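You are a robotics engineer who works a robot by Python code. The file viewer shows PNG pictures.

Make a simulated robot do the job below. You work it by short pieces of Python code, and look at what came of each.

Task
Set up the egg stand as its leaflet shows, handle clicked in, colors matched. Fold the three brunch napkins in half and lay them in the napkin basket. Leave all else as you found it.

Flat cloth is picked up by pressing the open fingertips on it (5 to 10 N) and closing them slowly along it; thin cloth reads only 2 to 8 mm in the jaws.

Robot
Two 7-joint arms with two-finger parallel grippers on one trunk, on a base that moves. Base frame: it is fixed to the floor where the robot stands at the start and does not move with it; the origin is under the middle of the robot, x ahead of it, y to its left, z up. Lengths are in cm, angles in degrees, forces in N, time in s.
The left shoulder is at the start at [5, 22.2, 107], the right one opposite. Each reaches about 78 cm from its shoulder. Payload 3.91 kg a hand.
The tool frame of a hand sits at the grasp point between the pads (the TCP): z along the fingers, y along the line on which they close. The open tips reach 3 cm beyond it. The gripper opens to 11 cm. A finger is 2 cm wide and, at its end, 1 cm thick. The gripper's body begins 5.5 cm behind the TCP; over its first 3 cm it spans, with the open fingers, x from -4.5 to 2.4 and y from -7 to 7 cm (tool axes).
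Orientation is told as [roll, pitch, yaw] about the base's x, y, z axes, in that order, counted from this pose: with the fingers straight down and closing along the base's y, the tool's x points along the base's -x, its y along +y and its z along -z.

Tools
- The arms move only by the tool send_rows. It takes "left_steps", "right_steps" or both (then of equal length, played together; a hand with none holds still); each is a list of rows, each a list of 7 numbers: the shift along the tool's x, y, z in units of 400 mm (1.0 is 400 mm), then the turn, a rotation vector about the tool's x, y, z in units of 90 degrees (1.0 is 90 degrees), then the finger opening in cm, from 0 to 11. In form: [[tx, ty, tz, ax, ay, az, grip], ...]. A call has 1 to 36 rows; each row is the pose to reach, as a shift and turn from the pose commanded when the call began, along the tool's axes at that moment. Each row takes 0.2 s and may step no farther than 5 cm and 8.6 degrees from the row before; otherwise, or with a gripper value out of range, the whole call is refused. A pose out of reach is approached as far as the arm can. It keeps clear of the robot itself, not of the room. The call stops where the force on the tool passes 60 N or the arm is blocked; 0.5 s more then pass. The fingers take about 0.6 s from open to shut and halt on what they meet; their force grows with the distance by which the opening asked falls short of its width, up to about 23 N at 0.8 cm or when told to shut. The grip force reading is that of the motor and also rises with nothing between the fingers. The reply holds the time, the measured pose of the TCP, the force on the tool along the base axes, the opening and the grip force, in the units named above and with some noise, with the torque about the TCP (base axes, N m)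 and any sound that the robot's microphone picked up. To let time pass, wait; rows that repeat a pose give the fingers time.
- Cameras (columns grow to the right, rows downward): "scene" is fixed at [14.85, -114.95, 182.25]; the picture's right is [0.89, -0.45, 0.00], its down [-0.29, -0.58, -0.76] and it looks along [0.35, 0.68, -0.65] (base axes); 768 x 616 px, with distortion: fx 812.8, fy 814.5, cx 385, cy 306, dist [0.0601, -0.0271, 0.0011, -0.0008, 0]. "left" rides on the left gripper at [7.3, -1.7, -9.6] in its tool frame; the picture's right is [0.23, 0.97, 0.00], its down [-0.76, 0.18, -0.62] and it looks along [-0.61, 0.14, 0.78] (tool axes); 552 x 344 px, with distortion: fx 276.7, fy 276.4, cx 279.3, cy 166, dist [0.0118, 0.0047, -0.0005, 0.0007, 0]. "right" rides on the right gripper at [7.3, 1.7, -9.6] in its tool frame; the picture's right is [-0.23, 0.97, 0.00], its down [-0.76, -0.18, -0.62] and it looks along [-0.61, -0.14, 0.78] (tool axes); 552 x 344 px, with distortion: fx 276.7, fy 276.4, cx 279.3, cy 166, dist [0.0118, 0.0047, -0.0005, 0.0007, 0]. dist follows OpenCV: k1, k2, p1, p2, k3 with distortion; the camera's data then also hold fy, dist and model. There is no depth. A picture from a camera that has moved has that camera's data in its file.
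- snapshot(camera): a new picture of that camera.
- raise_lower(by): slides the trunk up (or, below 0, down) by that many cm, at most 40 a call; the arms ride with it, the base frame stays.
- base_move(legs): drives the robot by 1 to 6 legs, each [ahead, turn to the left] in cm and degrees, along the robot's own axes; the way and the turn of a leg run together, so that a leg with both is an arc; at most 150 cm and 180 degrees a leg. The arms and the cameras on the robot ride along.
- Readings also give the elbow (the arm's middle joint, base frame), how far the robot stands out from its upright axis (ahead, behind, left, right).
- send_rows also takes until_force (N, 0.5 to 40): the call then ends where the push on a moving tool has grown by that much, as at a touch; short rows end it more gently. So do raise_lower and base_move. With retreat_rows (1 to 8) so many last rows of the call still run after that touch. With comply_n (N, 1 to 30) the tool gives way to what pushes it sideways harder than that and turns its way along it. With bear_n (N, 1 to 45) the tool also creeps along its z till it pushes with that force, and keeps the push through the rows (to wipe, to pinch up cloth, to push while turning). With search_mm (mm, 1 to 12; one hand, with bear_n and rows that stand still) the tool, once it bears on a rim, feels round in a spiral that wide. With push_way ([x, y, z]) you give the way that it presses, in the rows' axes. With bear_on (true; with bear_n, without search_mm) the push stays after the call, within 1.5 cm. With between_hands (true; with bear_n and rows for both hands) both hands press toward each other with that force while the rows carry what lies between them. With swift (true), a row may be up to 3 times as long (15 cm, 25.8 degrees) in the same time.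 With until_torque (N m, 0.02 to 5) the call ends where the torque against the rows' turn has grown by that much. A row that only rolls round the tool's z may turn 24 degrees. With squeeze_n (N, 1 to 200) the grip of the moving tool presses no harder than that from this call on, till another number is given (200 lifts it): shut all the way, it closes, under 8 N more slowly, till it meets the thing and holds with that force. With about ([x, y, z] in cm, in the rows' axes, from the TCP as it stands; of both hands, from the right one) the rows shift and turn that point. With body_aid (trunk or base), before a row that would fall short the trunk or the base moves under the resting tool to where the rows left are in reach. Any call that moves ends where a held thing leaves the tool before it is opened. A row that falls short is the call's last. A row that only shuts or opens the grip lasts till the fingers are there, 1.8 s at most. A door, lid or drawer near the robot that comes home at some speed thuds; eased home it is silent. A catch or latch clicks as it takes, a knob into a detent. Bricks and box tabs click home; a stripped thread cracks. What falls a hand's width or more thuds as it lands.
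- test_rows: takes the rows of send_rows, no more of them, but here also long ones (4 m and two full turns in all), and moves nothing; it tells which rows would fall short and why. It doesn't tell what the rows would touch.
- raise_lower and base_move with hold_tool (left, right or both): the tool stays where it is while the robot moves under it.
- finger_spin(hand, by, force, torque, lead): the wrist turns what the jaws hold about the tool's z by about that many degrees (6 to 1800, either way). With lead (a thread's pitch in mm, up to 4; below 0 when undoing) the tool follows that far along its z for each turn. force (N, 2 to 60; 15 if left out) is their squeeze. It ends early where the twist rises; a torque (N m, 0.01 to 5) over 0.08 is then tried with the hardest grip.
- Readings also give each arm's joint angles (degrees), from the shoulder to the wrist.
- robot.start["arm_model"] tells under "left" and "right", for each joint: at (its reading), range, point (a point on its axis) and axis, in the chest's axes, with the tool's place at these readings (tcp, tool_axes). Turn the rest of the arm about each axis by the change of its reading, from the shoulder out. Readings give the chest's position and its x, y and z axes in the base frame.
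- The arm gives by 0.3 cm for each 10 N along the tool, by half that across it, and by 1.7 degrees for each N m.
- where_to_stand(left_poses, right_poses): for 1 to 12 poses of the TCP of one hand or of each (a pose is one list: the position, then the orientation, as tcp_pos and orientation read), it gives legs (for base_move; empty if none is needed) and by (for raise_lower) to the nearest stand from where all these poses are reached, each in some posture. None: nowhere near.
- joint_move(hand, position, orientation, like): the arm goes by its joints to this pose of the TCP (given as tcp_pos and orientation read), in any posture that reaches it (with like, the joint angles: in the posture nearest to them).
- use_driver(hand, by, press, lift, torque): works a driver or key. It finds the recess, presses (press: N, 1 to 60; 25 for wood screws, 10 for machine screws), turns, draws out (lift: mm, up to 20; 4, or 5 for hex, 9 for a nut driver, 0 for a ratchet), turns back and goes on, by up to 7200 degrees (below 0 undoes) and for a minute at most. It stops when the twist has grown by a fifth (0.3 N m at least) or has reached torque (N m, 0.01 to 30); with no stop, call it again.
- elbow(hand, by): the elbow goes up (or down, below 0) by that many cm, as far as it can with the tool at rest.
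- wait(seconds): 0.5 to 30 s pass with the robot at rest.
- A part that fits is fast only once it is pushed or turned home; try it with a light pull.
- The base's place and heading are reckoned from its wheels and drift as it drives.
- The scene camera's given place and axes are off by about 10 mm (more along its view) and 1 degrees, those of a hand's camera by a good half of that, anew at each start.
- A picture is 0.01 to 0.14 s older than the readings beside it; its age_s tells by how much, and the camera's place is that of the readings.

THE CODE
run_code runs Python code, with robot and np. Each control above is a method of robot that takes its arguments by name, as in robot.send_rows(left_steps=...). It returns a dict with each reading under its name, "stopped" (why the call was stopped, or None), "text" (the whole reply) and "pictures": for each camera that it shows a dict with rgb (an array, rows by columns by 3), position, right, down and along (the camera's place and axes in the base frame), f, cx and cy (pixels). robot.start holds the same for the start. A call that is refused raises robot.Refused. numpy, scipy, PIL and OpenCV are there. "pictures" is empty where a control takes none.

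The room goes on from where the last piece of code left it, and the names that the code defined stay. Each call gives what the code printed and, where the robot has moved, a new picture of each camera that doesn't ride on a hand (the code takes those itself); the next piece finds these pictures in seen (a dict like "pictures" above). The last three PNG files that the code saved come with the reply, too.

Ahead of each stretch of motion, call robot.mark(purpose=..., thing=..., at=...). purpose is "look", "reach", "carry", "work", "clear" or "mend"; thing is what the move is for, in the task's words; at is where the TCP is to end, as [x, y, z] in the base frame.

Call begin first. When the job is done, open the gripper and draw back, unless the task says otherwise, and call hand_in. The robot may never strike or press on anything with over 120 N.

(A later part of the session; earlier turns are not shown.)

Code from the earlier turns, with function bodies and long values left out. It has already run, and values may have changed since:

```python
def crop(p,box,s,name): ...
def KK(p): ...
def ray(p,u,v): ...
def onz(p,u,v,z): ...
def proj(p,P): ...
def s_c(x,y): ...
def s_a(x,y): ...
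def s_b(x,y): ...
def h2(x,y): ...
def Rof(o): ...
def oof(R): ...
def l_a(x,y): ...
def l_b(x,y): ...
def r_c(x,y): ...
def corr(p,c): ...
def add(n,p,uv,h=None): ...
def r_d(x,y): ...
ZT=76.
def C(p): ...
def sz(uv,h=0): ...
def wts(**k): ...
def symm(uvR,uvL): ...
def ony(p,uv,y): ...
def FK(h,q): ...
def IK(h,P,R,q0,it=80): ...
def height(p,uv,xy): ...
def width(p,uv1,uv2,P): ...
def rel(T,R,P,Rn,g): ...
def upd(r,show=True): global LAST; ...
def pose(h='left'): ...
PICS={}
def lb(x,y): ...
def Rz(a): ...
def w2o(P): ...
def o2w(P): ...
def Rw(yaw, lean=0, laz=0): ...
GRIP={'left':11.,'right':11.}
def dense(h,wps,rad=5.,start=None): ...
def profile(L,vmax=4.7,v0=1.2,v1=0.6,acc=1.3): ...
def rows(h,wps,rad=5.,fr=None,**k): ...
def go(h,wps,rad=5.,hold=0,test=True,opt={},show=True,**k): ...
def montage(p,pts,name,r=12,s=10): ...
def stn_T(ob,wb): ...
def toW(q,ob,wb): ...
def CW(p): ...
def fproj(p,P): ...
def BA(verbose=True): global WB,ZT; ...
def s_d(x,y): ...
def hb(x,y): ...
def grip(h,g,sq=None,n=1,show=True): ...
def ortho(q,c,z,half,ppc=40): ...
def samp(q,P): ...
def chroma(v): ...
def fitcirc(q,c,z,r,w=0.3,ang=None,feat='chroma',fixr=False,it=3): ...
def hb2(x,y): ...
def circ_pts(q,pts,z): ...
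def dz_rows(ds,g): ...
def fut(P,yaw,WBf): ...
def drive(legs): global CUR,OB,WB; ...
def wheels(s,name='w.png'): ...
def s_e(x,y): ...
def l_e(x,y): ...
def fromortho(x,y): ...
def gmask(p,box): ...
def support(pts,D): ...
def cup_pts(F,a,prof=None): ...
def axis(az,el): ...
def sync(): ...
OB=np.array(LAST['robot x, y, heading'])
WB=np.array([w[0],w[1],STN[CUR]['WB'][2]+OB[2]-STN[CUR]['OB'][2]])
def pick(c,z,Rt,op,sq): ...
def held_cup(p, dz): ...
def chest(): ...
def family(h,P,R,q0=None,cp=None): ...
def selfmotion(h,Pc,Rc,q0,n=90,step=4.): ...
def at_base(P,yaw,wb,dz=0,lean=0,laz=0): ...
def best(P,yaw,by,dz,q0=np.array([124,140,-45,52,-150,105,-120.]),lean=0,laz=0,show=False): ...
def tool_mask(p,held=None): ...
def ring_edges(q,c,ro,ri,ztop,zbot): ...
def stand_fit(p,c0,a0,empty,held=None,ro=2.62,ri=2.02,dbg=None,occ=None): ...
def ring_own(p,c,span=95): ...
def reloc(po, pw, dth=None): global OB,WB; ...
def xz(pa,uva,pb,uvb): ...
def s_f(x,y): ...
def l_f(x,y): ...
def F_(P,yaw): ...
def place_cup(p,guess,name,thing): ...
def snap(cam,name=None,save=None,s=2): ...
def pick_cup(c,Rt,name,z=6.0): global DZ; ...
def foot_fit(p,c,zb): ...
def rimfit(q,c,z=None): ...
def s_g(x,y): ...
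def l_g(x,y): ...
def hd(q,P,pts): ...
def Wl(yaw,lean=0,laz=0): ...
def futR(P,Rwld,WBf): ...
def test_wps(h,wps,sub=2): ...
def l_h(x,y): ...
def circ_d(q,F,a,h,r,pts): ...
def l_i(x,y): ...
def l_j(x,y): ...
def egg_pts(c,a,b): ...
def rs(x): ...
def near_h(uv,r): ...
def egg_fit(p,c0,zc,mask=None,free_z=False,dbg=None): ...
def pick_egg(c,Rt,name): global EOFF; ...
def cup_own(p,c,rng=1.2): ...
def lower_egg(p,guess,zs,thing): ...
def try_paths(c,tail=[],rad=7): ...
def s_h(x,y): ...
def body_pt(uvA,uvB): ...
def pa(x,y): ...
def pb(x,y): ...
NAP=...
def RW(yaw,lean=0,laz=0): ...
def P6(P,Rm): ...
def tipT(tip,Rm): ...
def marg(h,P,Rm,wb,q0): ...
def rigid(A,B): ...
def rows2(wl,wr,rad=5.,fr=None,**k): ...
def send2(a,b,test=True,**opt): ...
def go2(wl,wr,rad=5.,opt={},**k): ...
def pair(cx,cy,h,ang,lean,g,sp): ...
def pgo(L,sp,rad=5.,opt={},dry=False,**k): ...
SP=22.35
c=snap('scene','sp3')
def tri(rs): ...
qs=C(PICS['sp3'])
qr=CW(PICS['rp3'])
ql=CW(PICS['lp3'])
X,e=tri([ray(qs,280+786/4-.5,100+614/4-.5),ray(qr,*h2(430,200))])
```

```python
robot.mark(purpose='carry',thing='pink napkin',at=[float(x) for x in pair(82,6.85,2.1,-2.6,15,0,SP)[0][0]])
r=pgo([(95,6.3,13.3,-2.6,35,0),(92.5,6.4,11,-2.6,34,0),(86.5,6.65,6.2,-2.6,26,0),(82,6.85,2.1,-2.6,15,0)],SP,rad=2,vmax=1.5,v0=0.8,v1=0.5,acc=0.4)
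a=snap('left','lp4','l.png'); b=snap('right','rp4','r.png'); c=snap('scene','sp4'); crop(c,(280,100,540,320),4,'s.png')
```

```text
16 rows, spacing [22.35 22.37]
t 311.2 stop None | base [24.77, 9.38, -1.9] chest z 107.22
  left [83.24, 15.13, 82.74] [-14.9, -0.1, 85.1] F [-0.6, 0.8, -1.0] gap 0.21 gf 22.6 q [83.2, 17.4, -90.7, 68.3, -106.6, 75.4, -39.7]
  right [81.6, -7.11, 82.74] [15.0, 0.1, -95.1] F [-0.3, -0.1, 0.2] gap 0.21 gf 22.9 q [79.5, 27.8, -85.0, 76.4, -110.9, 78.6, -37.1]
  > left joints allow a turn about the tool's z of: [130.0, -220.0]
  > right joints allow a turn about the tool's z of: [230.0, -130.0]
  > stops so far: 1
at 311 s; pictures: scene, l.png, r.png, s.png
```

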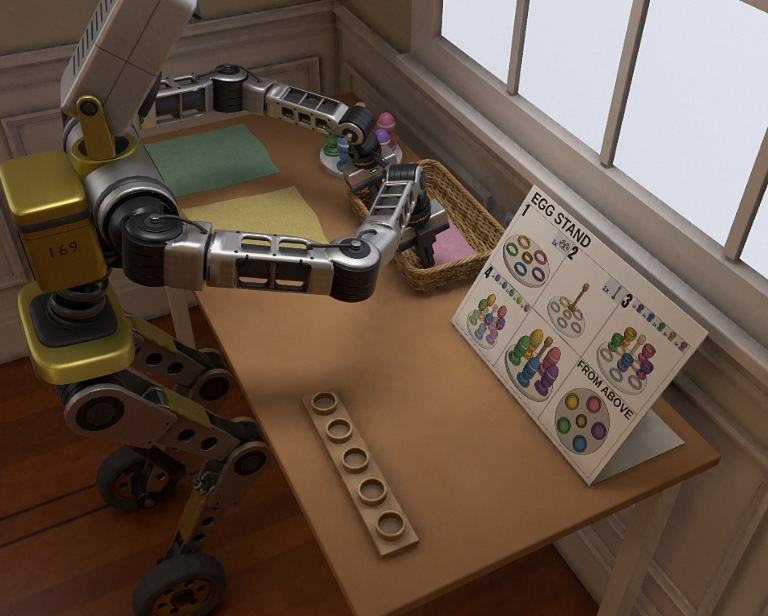

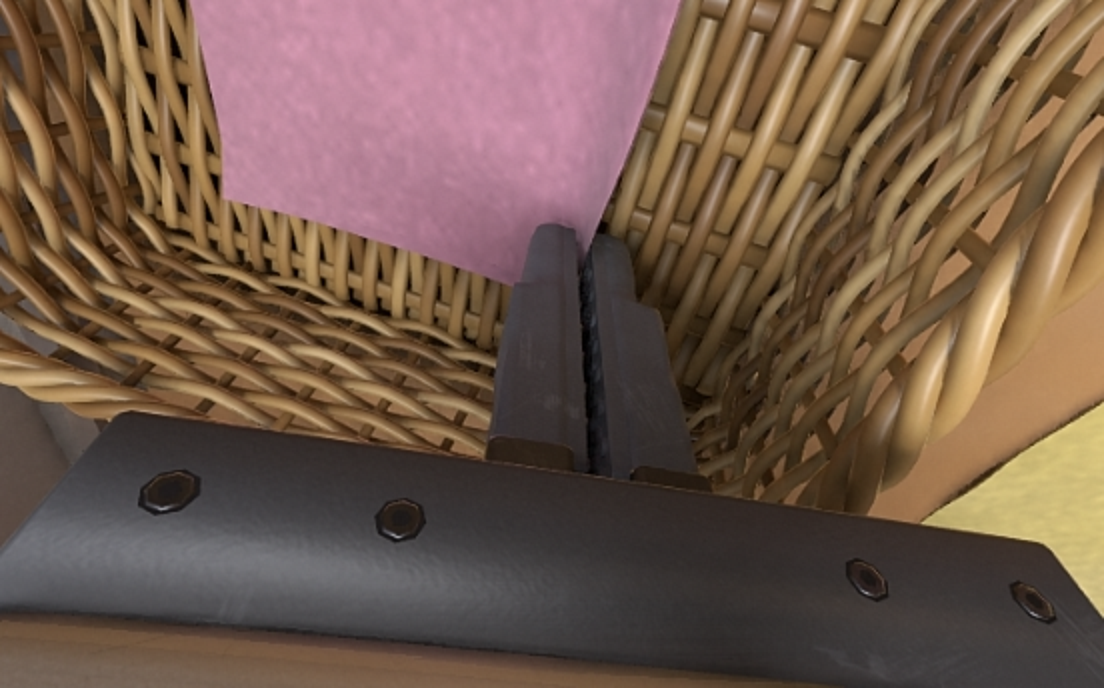

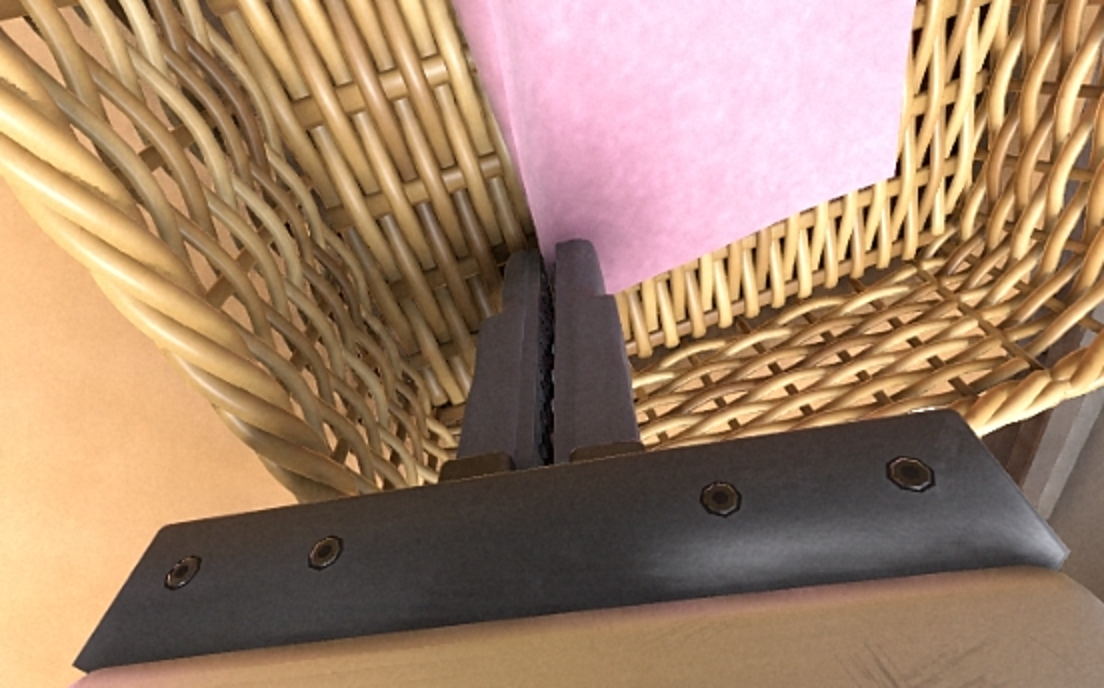

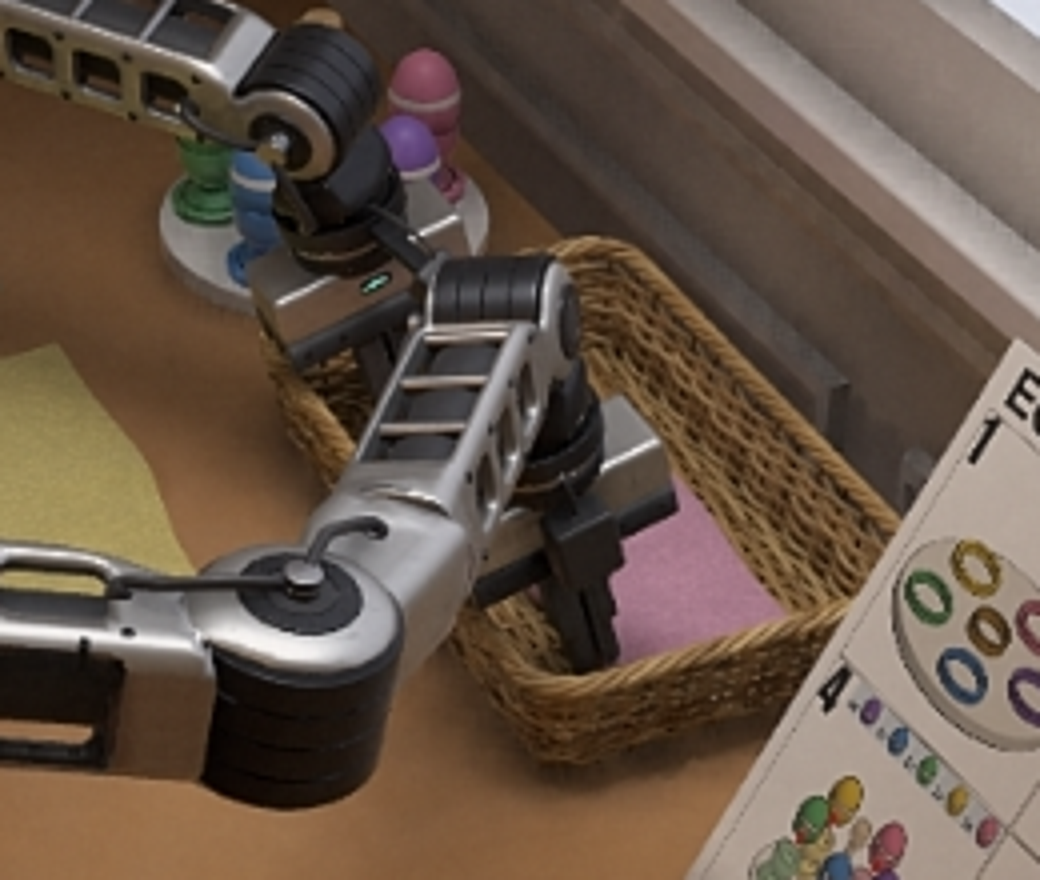

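```python
ql=CW(PICS['lp4']);qr=CW(PICS['rp4'])
print('free corners',onz(ql,*h2(223,198),ZT+1.1),onz(qr,*h2(894,175),ZT+1.1))
q=CW(PICS['lp2'])
print([np.round(onz(q,*h2(*p),ZT+0.3),2) for p in [(399,144),(815,286),(358,436)]])
print(NAP)
def pgo2(L,sp,rad=5.,opt={},dry=False,pre=[],**k):
    P=[pair(*l,sp) for l in L]
    g0=dict(GRIP)
    if pre: GRIP['left']=GRIP['right']=pre[-1]
    a,b=rows2([p[0] for p in P],[p[1] for p in P],rad,**k);GRIP.update(g0)
    pr=[[0,0,0,0,0,0,g] for g in pre];a=pr+a;b=pr+b
    print(len(a),'rows')
    if dry: print(robot.test_rows(left_steps=a,right_steps=b)['text']);return a,b
    return send2(a,b,**opt)
toY=[(81.3,6.9,3.6,-2.6,9,2.4),(81,7,13,-2.6,6,3),(66,17,13,-3.4,0,5),(54.94,25.25,9,-3.8,0,5),(54.94,25.25,4,-3.8,0,5)]
_=pgo2(toY,22.5,dry=True,pre=[1.6,2.4,2.4],v0=0.8)
```

```text
free corners [93.69 20.03 78.81] [92.91 -5.99 78.81]
[array([67.1 , 11.14, 78.01]), array([41.22, 13.25, 78.01]), array([68.85, 36.53, 78.01])]
{'pink': [array([41.56,  6.16, 77.86]), array([ 42.07, -19.84,  77.85]), array([ 68.23, -19.71,  77.88]), array([67.79,  6.37, 77.81])], 'yellow': [array([42.69, 39.23, 77.87]), array([40.96, 13.35, 77.9 ]), array([67.17, 11.26, 77.87]), array([68.92, 37.16, 77.85])], 'green': [array([41.84, 69.74, 77.86]), array([41.8 , 44.35, 77.86]), array([67.98, 44.02, 77.85]), array([68.  , 69.69, 77.86])]}
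18 rows
every row is in reach
at 311 s; pictures: scene
```

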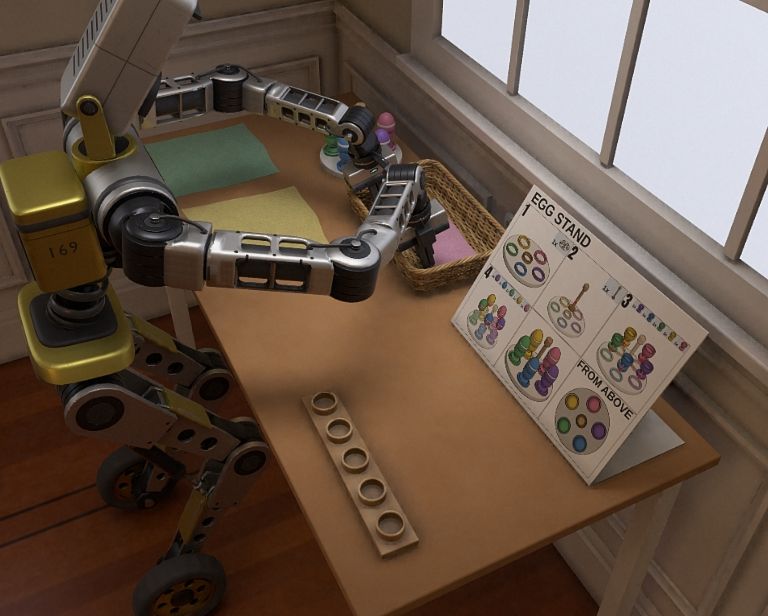

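```python
robot.mark(purpose='clear',thing='pink napkin',at=[float(x) for x in pair(80.5,7.2,12,-2.6,6,3,22.5)[0][0]])
r=pgo2([(81.3,6.9,3.6,-2.6,9,2.4),(80.5,7.2,12,-2.6,6,3)],22.4,rad=2,pre=[1.6,2.4,2.4],v0=0.7,v1=1.5,vmax=3.5,acc=0.9)
a=snap('left','lp5','l.png'); b=snap('right','rp5','r.png'); c=snap('scene','sp5'); crop(c,(280,100,540,320),4,'s.png')
```

```text
9 rows
t 313.6 stop None | base [24.77, 9.38, -1.9] chest z 107.22
  left [82.35, 15.57, 92.8] [-5.9, 0.1, 85.2] F [-0.2, 0.4, -2.2] gap 3.01 gf 0.0 q [92.5, 14.8, -85.1, 61.4, -94.5, 91.7, -46.4]
  right [80.32, -6.83, 92.71] [6.3, -0.1, -94.7] F [-0.2, -1.0, -1.7] gap 3.01 gf 0.0 q [89.3, 25.2, -80.1, 71.5, -98.5, 94.8, -42.0]
  > left joints allow a turn about the tool's z of: [120.0, -220.0]
  > right joints allow a turn about the tool's z of: [210.0, -130.0]
  > stops so far: 1
at 314 s; pictures: scene, l.png, r.png, s.png
```

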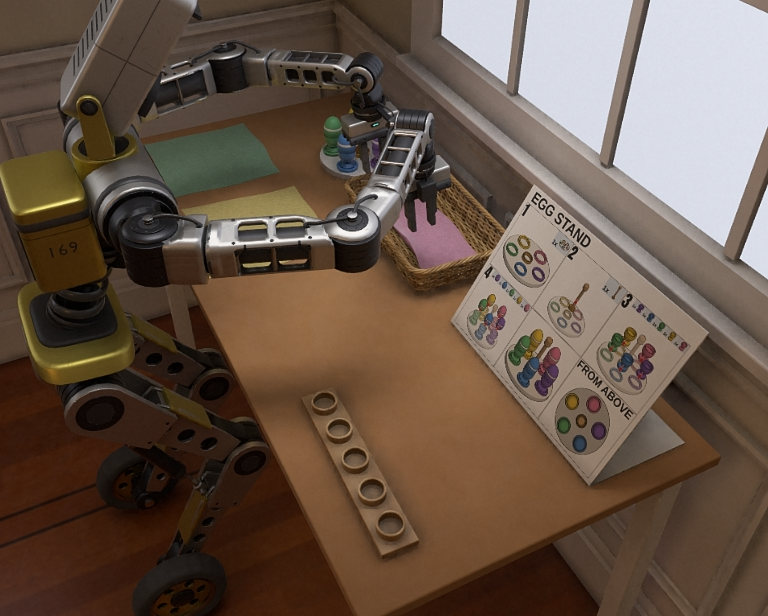

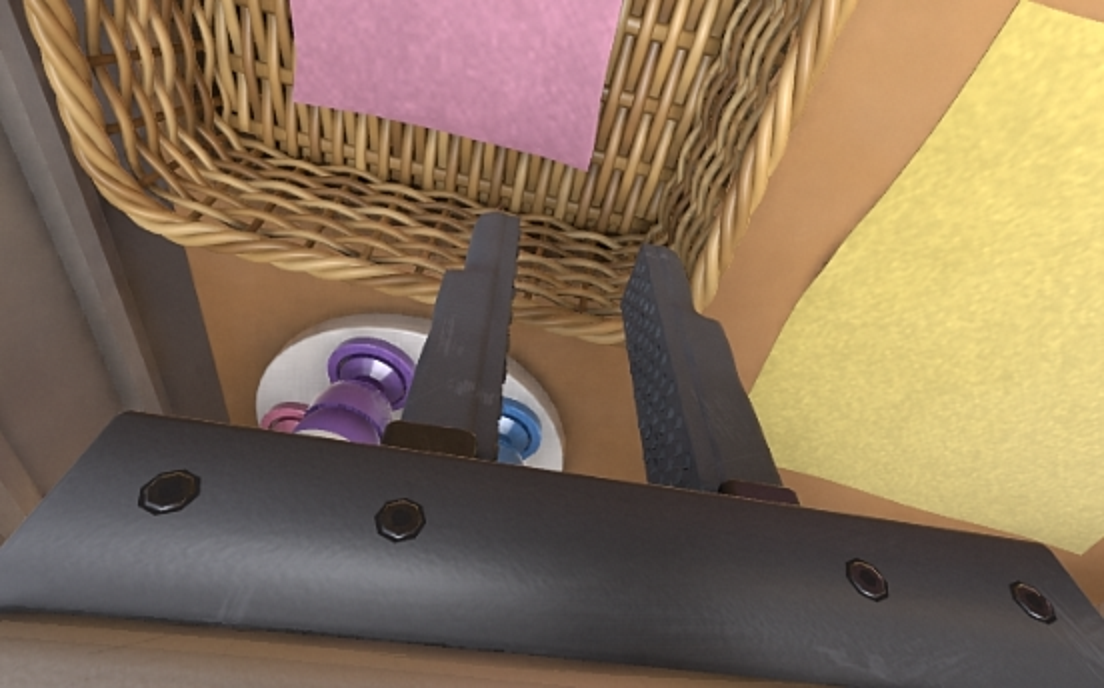

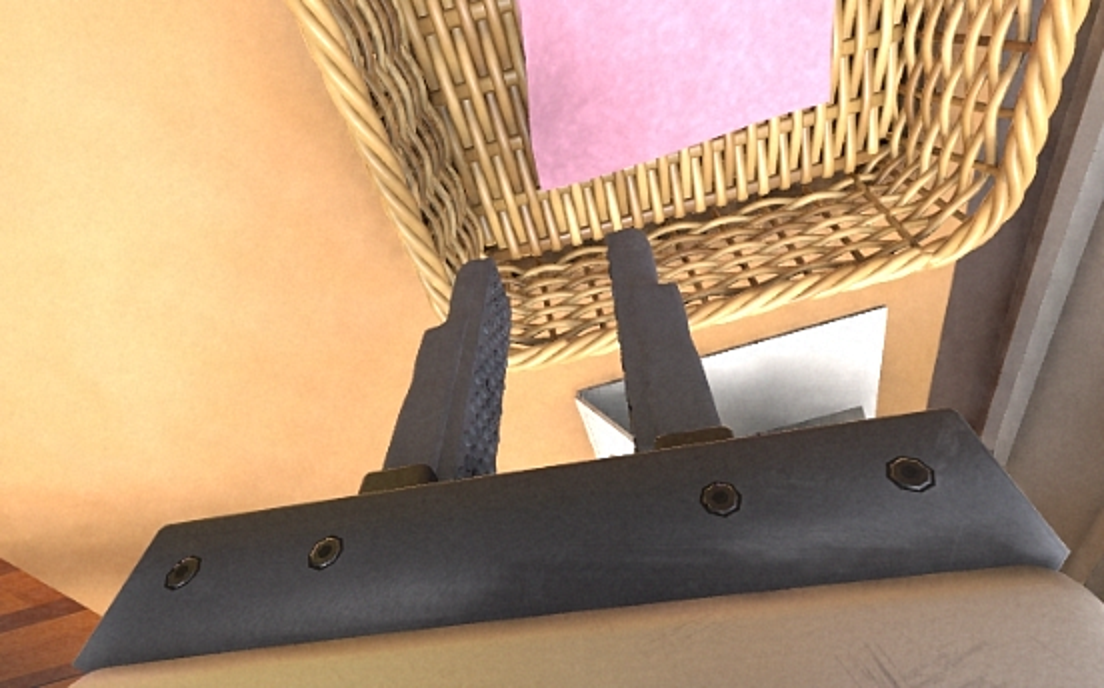

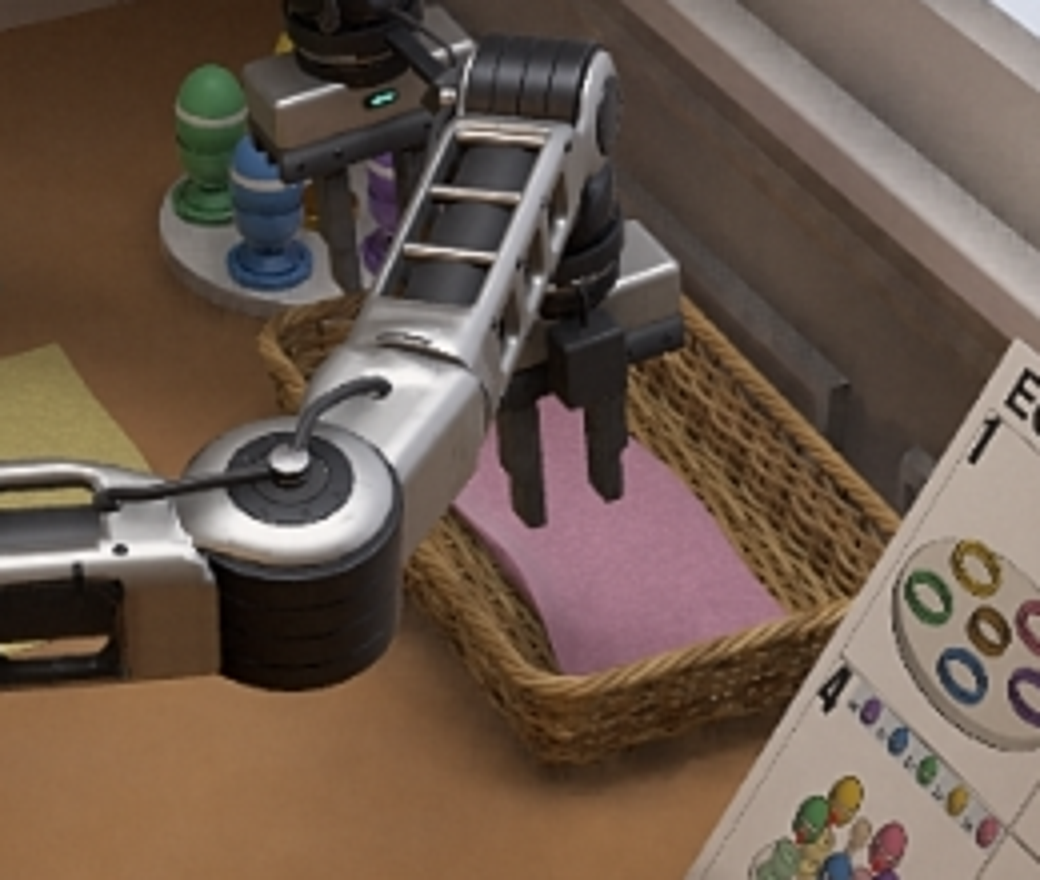

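```python
ql=CW(PICS['lp5']);qr=CW(PICS['rp5'])
print('pink corners',[np.round(onz(ql,*h2(*p),ZT+1.1)[:2],1) for p in [(293,102),(587,170)]],[np.round(onz(qr,*h2(*p),ZT+1.1)[:2],1) for p in [(539,191),(830,102)]])
robot.mark(purpose='reach',thing='yellow napkin',at=[float(x) for x in pair(55,25.2,0.4,-4.1,0,5,22.5)[0][0]])
r=pgo2([(76,10,14,-2.8,3,4),(66,17.5,13,-3.4,0,5),(55,25.2,9,-4.1,0,5),(55,25.2,2.6,-4.1,0,5)],22.5,v0=1.5,v1=0.7)
a=snap('left','ly0','l.png'); b=snap('right','ry0','r.png'); c=snap('scene','sy0'); crop(c,(280,100,540,320),4,'s.png')
```

```text
pink corners [array([93.7, 20. ]), array([80.9, 20.1])] [array([79.6, -6.1]), array([93. , -6.1])]
12 rows
t 316.4 stop None | base [24.77, 9.38, -1.9] chest z 107.13
  left [58.04, 34.32, 83.19] [0.0, -0.1, 83.9] F [-0.9, 1.3, -0.5] gap 5.11 gf 0.1 q [76.9, 71.6, -86.8, 130.7, -99.2, 85.7, -34.7]
  right [55.68, 12.08, 83.38] [-0.3, 0.2, -96.3] F [1.4, 0.0, 0.4] gap 5.11 gf 0.1 q [80.0, 8.9, -90.3, 109.7, -99.7, 91.3, 14.9]
  > left joints allow a turn about the tool's z of: [130.0, -200.0]
  > right joints allow a turn about the tool's z of: [160.0, -180.0]
  > stops so far: 1
at 316 s; pictures: scene, l.png, r.png, s.png
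```

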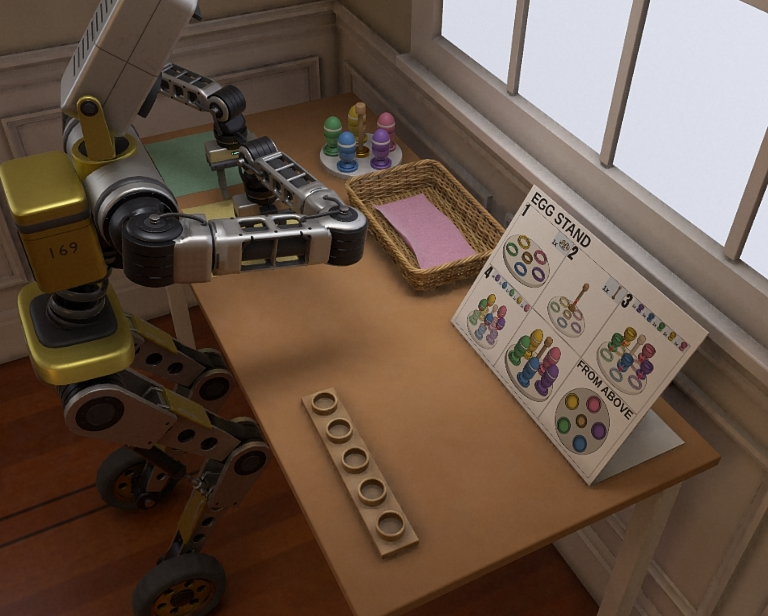

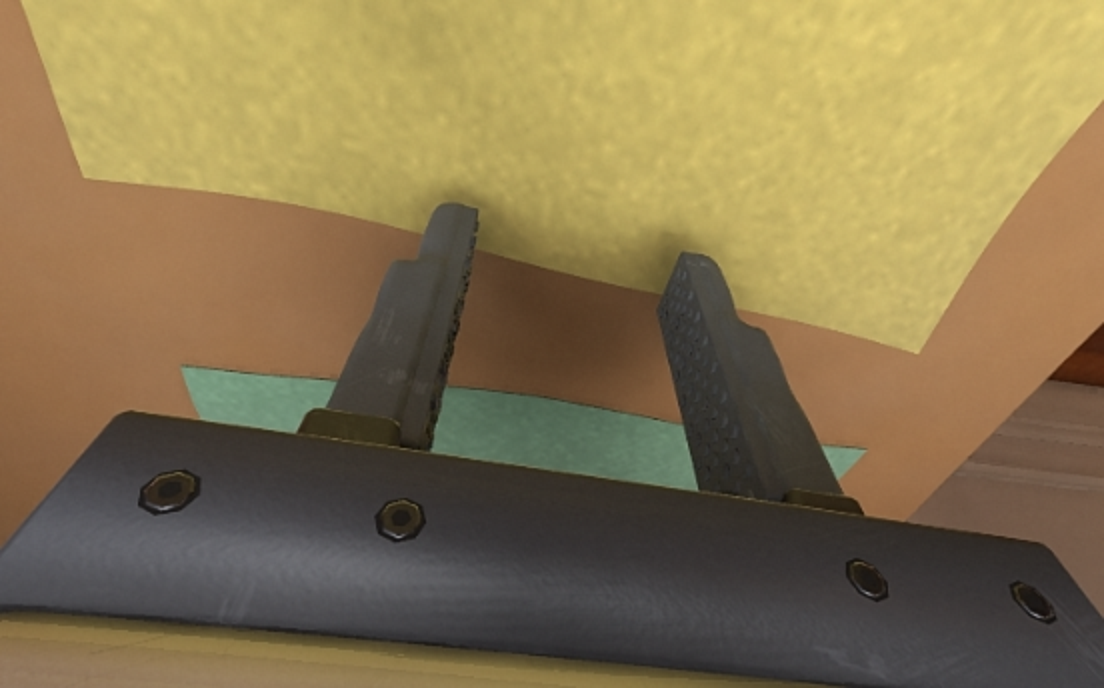

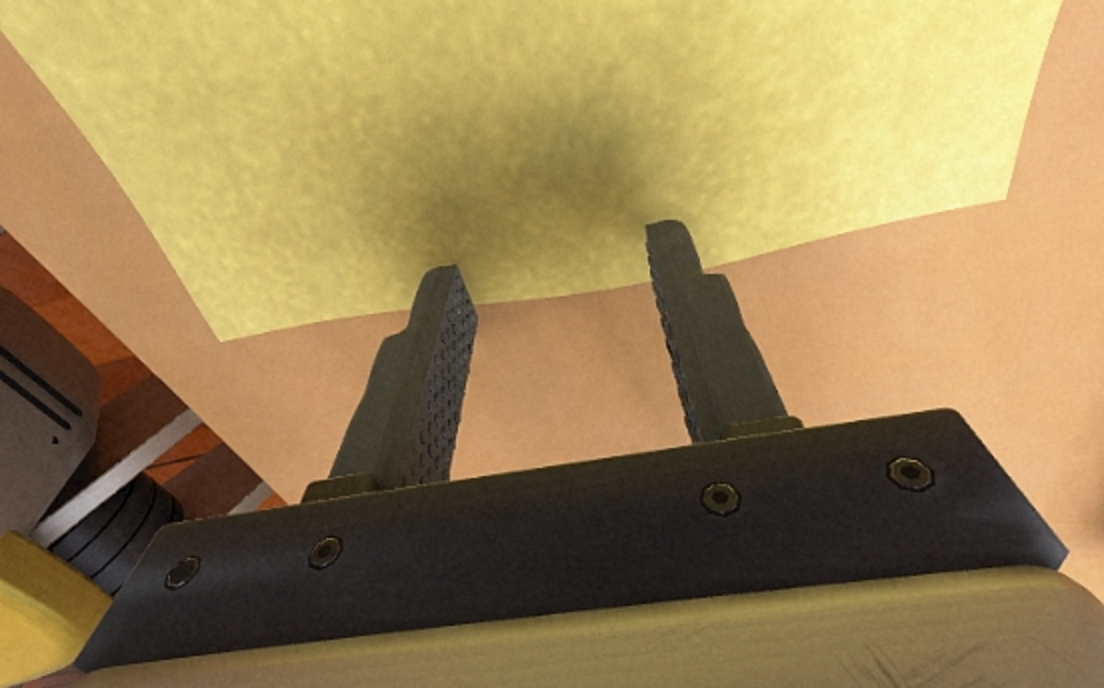

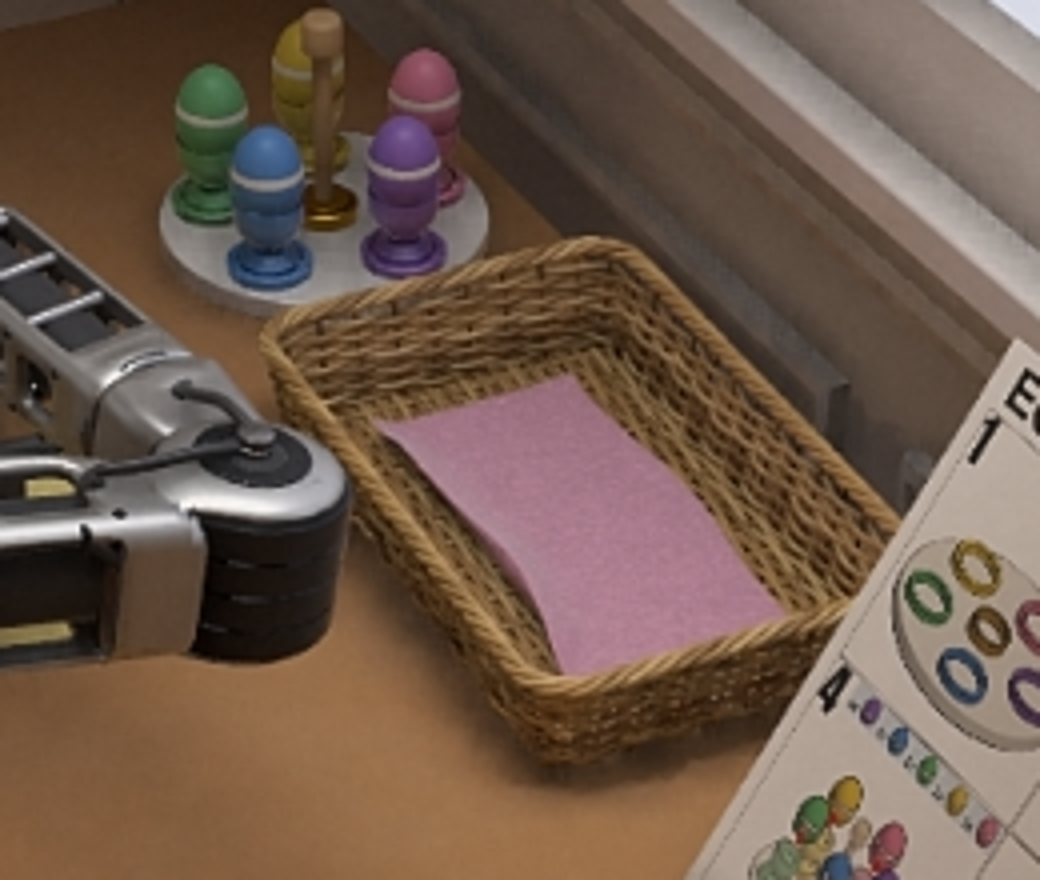

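```python
ql=C(PICS['ly0']);qr=C(PICS['ry0'])
A=[onz(ql,*h2(*p),ZT+0.3) for p in [(83,178),(919,353)]];B=[onz(qr,*h2(*p),ZT+0.3) for p in [(220,342),(1006,199)]]
mL=(A[0]+A[1])/2;mR=(B[0]+B[1])/2;print(A,B,mL,mR,np.linalg.norm(mL-mR),np.linalg.norm(A[0]-A[1]),np.linalg.norm(B[0]-B[1]))
u=(mL-mR)/np.linalg.norm(mL-mR);cc=(mL+mR)/2;print('targets',cc+u*11.25,cc-u*11.25,np.degrees(np.arctan2(u[1],u[0])))
print('green near corners',[o2w(onz(ql,*h2(*p),ZT+0.3)) for p in [(181,366),(867,449)]])
YC=o2w(cc);YA=np.degrees(np.arctan2(u[1],u[0]))-90+WB[2]-OB[2];print(YC,YA)
```

```text
[array([71.34, 34.67, 78.01]), array([45.46, 37.75, 78.01])] [array([42.74, 11.99, 78.01]), array([68.5 ,  8.87, 78.01])] [58.4  36.21 78.01] [55.62 10.43 78.01] 25.929862835849132 26.063876421433502 25.954427756244268
targets [58.21 34.51 78.01] [55.8  12.14 78.01] 83.84900899765192
green near corners [array([68.19, 43.95, 78.01]), array([42.24, 44.25, 78.01])]
[55.12 25.27 78.01] -3.9872139527921284
at 316 s; pictures: none, as the robot has not moved
```

```python
robot.mark(purpose='reach',thing='yellow napkin',at=[float(x) for x in pair(YC[0],YC[1],0.4,YA,0,5,22.5)[0][0]])
r=pgo2([(YC[0],YC[1],0.65,YA,0,5)],22.5,v0=1.0,v1=0.5)
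hold=[[0,0,0,0,0,0,5]]*2
r=send2(hold,hold,test=False,bear_n=7)
fl,fr_=r['left_ft_force'][2],r['right_ft_force'][2]
if 4.5<fl<11 and 4.5<fr_<11 and r['stopped'] is None:
    robot.mark(purpose='work',thing='yellow napkin',at=r['left_tcp_pos'])
    rw=[[0,0,0,0,0,0,g] for g in [4.45,3.9,3.35,2.8,2.25,1.7,1.3,0]]
    r=send2(rw,rw,test=False,bear_n=7)
a=snap('left','ly1','l.png'); b=snap('right','ry1','r.png')
```

```text
3 rows
t 317.3 stop None | base [24.77, 9.38, -1.9] chest z 107.2
  left [58.29, 34.46, 81.37] [-0.1, -0.1, 83.9] F [-0.9, 0.8, -1.3] gap 5.11 gf 0.1 q [76.2, 71.1, -90.1, 129.4, -102.0, 82.7, -35.0]
  right [55.79, 12.07, 81.33] [0.1, 0.0, -96.2] F [0.8, -0.2, 1.6] gap 5.11 gf 0.1 q [78.2, 8.8, -92.7, 108.8, -102.7, 89.6, 14.6]
  > left joints allow a turn about the tool's z of: [130.0, -200.0]
  > right joints allow a turn about the tool's z of: [170.0, -180.0]
  > stops so far: 1
t 318.7 stop None | base [24.77, 9.38, -1.9] chest z 107.2
  left [58.36, 34.47, 81.12] [-0.1, -0.1, 84.0] F [-0.4, 0.3, 6.7] gap 4.97 gf 0.1 q [75.8, 71.0, -90.2, 129.0, -102.4, 82.4, -35.1]
  right [55.78, 12.08, 81.14] [0.2, 0.0, -96.3] F [0.9, -0.4, 1.8] gap 4.82 gf 0.0 q [78.0, 8.7, -92.9, 108.6, -102.9, 89.4, 14.5]
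  > left joints allow a turn about the tool's z of: [130.0, -210.0]
  > right joints allow a turn about the tool's z of: [170.0, -180.0]
  > stops so far: 1
at 319 s; pictures: scene, l.png, r.png
```

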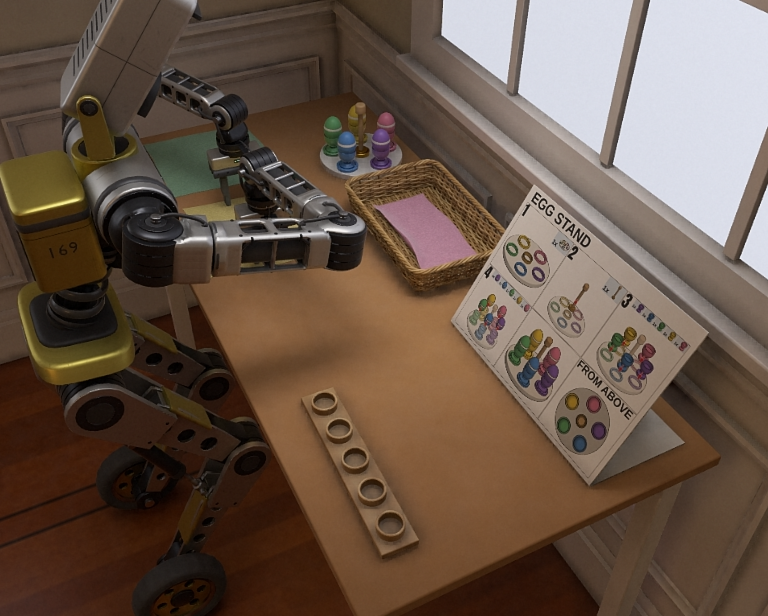

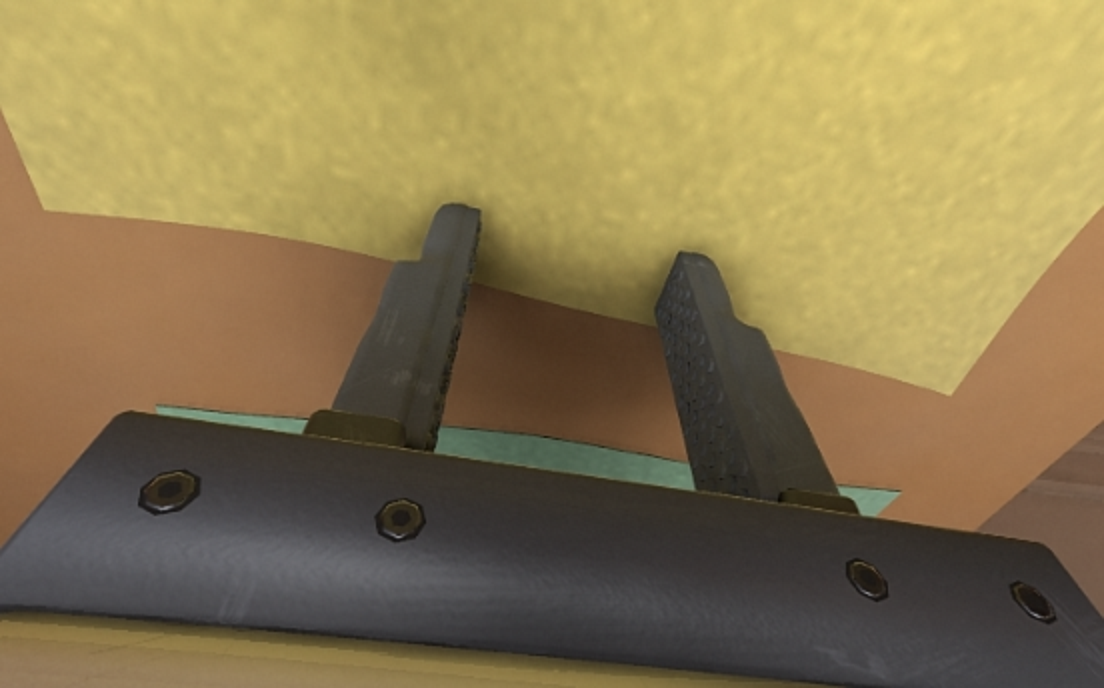

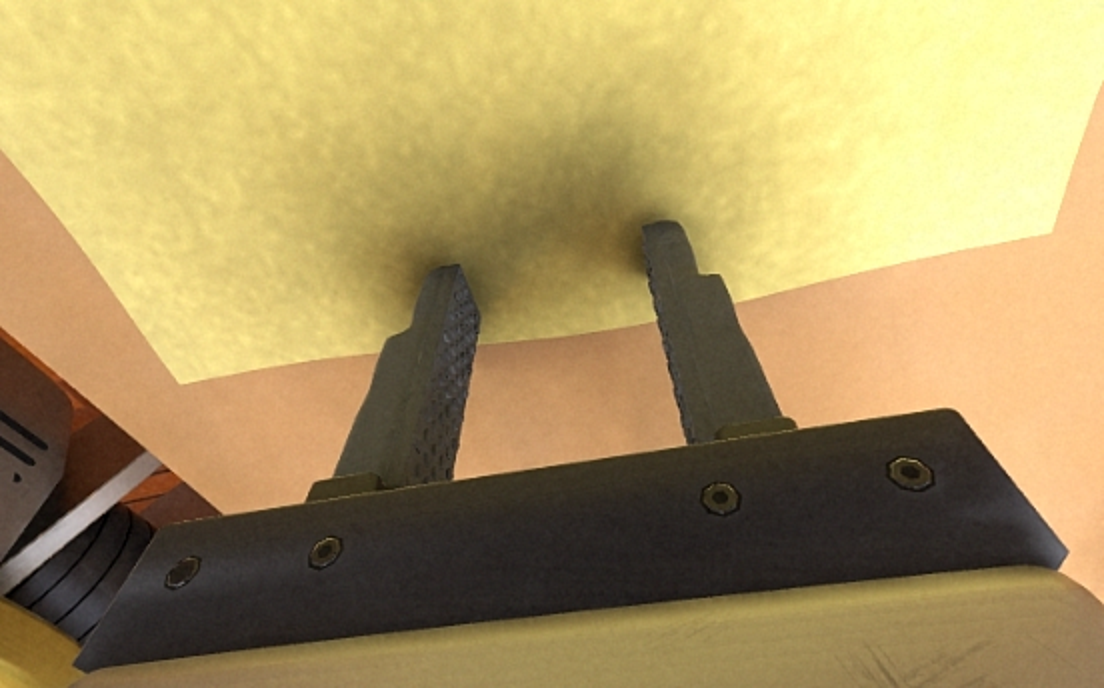

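```python
r=upd(robot.send_rows(right_steps=[[0,0,0,0,0,0,5]]*3,bear_n=7))
fl,fr_=r['left_ft_force'][2],r['right_ft_force'][2]
if 4.5<fl<11 and 4.5<fr_<11 and r['stopped'] is None:
    robot.mark(purpose='work',thing='yellow napkin',at=r['left_tcp_pos'])
    rw=[[0,0,0,0,0,0,g] for g in [4.45,3.9,3.35,2.8,2.25,1.7,1.3,0]]
    r=send2(rw,rw,test=False,bear_n=7)
a=snap('left','ly1','l.png'); b=snap('right','ry1','r.png')
```

```text
t 319.9 stop None | base [24.77, 9.38, -1.9] chest z 107.21
  left [58.36, 34.47, 81.12] [-0.1, -0.1, 84.0] F [0.0, 0.1, 6.5] gap 4.97 gf 0.1 q [75.7, 70.9, -90.2, 129.0, -102.4, 82.4, -35.1]
  right [55.86, 12.09, 81.11] [0.1, 0.1, -96.2] F [2.0, -1.1, 8.5] gap 5.03 gf 0.1 q [77.9, 8.8, -92.9, 108.5, -103.0, 89.3, 14.2]
  > right joints allow a turn about the tool's z of: [170.0, -180.0]
  > stops so far: 1
t 323.6 stop None | base [24.77, 9.38, -1.9] chest z 107.21
  left [58.24, 34.49, 81.11] [-0.2, -0.1, 83.9] F [-1.0, 1.7, 8.5] gap 0.0 gf 17.5 q [75.5, 71.2, -90.0, 129.3, -102.6, 82.3, -35.2]
  right [55.78, 12.16, 81.1] [0.2, 0.1, -96.0] F [-0.2, 0.2, 5.9] gap 0.21 gf 23.5 q [77.9, 8.7, -93.0, 108.5, -103.0, 89.2, 14.2]
  > left joints allow a turn about the tool's z of: [130.0, -210.0]
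  > right joints allow a turn about the tool's z of: [170.0, -180.0]
  > stops so far: 1
at 324 s; pictures: scene, l.png, r.png
```

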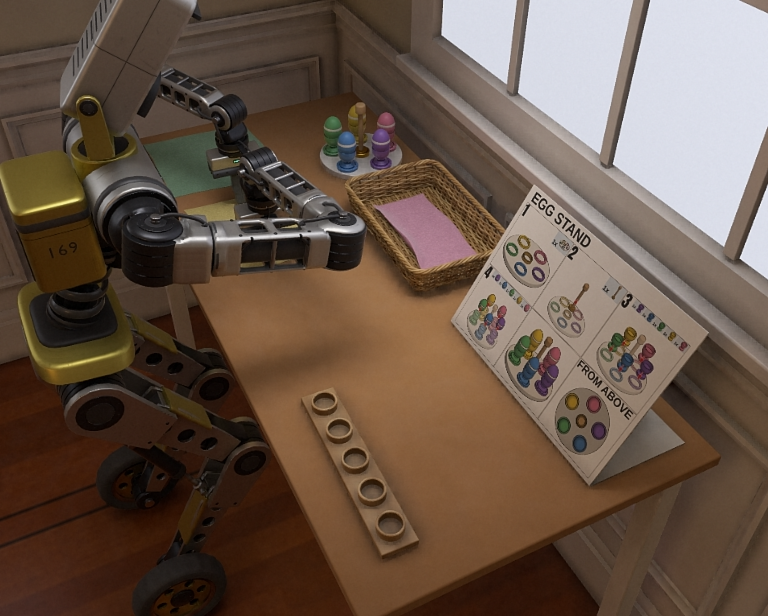

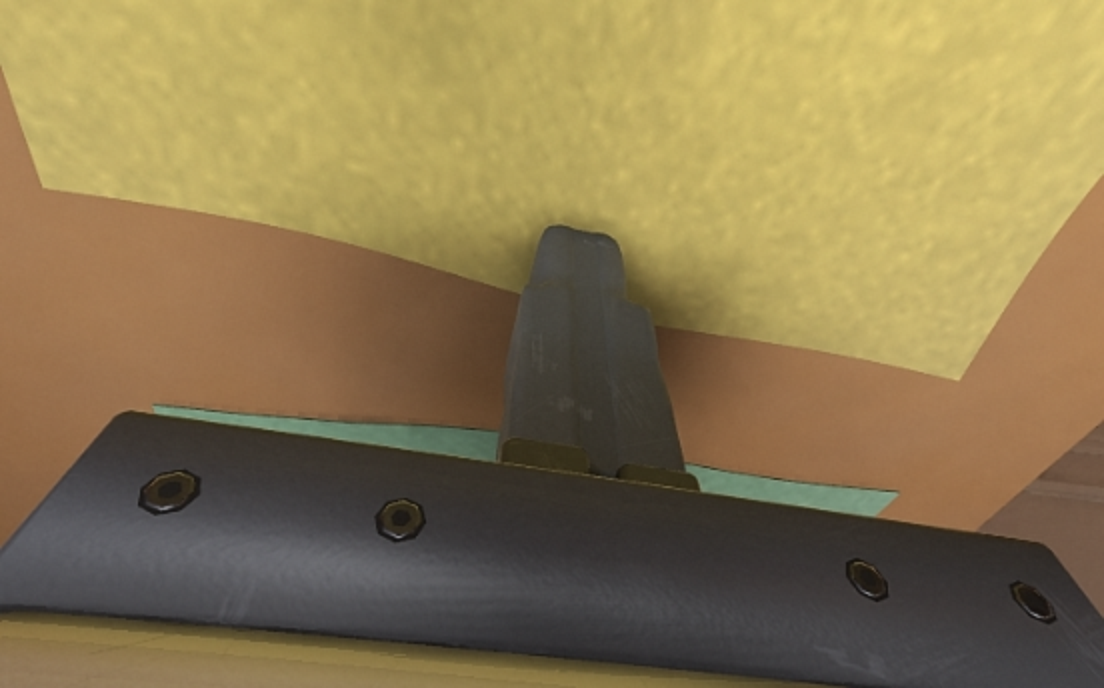

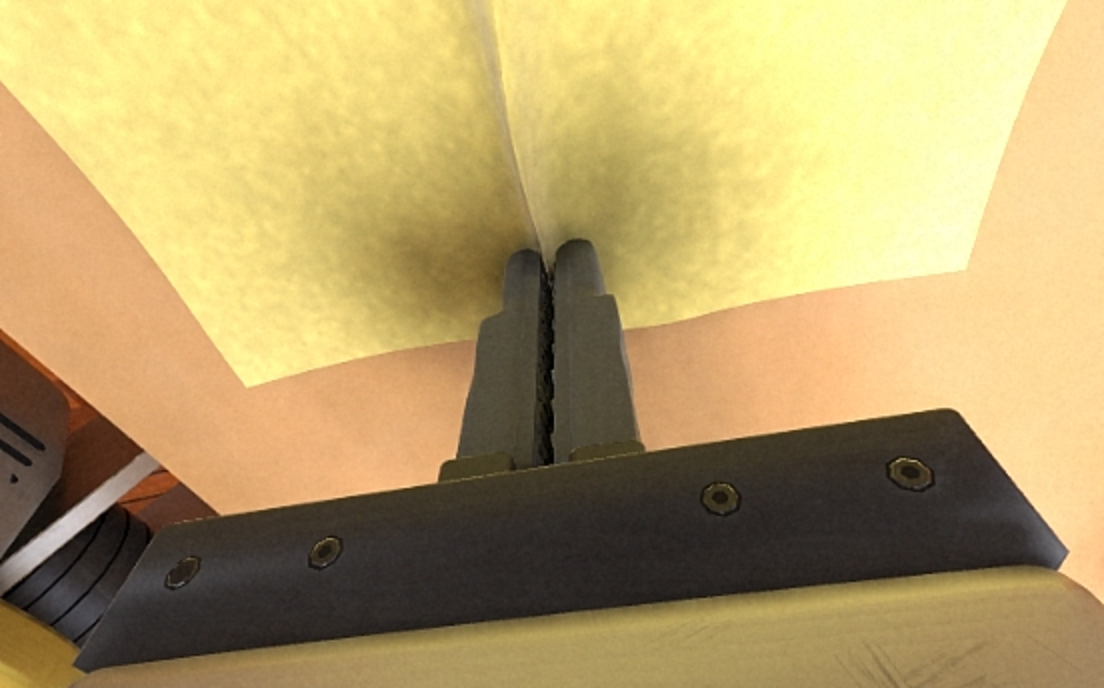

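```python
ql=C(PICS['ly1']);qr=C(PICS['ry1'])
A=[onz(ql,*h2(*p),ZT+0.3) for p in [(42,188),(960,380)]];B=[onz(qr,*h2(*p),ZT+0.3) for p in [(246,387),(967,269)]]
mL=(A[0]+A[1])/2;print(A,B,mL,np.linalg.norm(A[0]-A[1]),pose('left')[0],[np.linalg.norm((b_-pose('right')[0])[:2]) for b_ in B])
print('edge near fingers',onz(ql,*h2(520,292),ZT+0.3),onz(ql,*h2(657,327),ZT+0.3))
q=C(PICS['lp0']);print('pink edge',onz(q,*h2(465,296),ZT+0.3),onz(q,*h2(665,338),ZT+0.3),q['T'] if 'T' in q else '')
```

```text
[array([70.91, 34.14, 78.01]), array([45.9 , 37.21, 78.01])] [array([44.78, 11.42, 78.01]), array([66.53,  8.61, 78.01])] [58.4  35.67 78.01] 25.19374512866626 [58.24 34.49 81.11] [np.float64(11.026362661265368), np.float64(11.321620895977686)]
edge near fingers [59.5  35.65 78.01] [55.53 36.36 78.01]
pink edge [58.31  3.83 78.01] [52.49  4.1  78.01] [55.73  2.1  81.11]
at 324 s; pictures: none, as the robot has not moved
```

```python
robot.mark(purpose='mend',thing='yellow napkin',at=[58.22,33.75,81.1])
T,R=pose('left');Rv=Wl(83.9)
r=go('left',[(T+[0,0,1.0],Rv,0),([58.22,33.75,82.3],Rv,5.5),([58.22,33.75,81.55],Rv,5.5)],rad=0.3,fr=np.array([0.3,0.45,0.6,0.72,0.75,0.9,1.0]))
r=upd(robot.send_rows(left_steps=[[0,0,0,0,0,0,5.5]]*3,bear_n=8))
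if 5<r['left_ft_force'][2]<11 and r['stopped'] is None:
    rw=[[0,0,0,0,0,0,g] for g in [5.1,4.7,4.3,3.9,3.5,3.1,2.7,2.3,1.9,1.5,0]]
    r=upd(robot.send_rows(left_steps=rw,bear_n=8));GRIP['left']=0
a=snap('left','ly2','l.png'); b=snap('right','ry2','r.png')
```

```text
t 325.4 stop None | base [24.77, 9.38, -1.9] chest z 107.2
  left [58.23, 33.77, 81.19] [0.0, 0.3, 83.9] F [-0.3, 0.7, -2.1] gap 5.54 gf 0.1 q [75.3, 70.0, -89.6, 129.4, -102.3, 82.7, -33.9]
  right [55.79, 12.17, 81.1] [0.1, 0.1, -96.0] F [-0.9, -0.2, 7.1] gap 0.21 gf 23.0 q [77.9, 8.7, -93.0, 108.5, -102.9, 89.3, 14.2]
  > left joints allow a turn about the tool's z of: [140.0, -200.0]
  > stops so far: 1
t 326.6 stop None | base [24.77, 9.38, -1.9] chest z 107.21
  left [58.42, 33.73, 81.11] [0.0, 0.1, 83.9] F [1.0, 0.6, 9.0] gap 5.61 gf 2.0 q [75.2, 69.5, -89.5, 128.8, -102.4, 82.8, -34.1]
  right [55.78, 12.16, 81.1] [0.2, 0.1, -96.0] F [-0.6, 0.4, 7.3] gap 0.21 gf 23.3 q [77.9, 8.7, -93.0, 108.5, -103.0, 89.2, 14.2]
  > left joints allow a turn about the tool's z of: [140.0, -200.0]
  > stops so far: 1
t 335.4 stop None | base [24.77, 9.38, -1.9] chest z 107.21
  left [58.12, 33.76, 81.12] [0.0, 0.1, 83.7] F [-3.4, 0.7, 7.1] gap 0.76 gf 4.3 q [74.8, 69.9, -89.3, 129.4, -102.5, 82.9, -34.1]
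  right [55.78, 12.16, 81.1] [0.2, 0.1, -96.0] F [-0.4, 0.4, 7.5] gap 0.21 gf 22.8 q [77.9, 8.7, -93.0, 108.5, -103.0, 89.2, 14.1]
  > left joints allow a turn about the tool's z of: [140.0, -200.0]
  > stops so far: 1
at 335 s; pictures: scene, l.png, r.png
```

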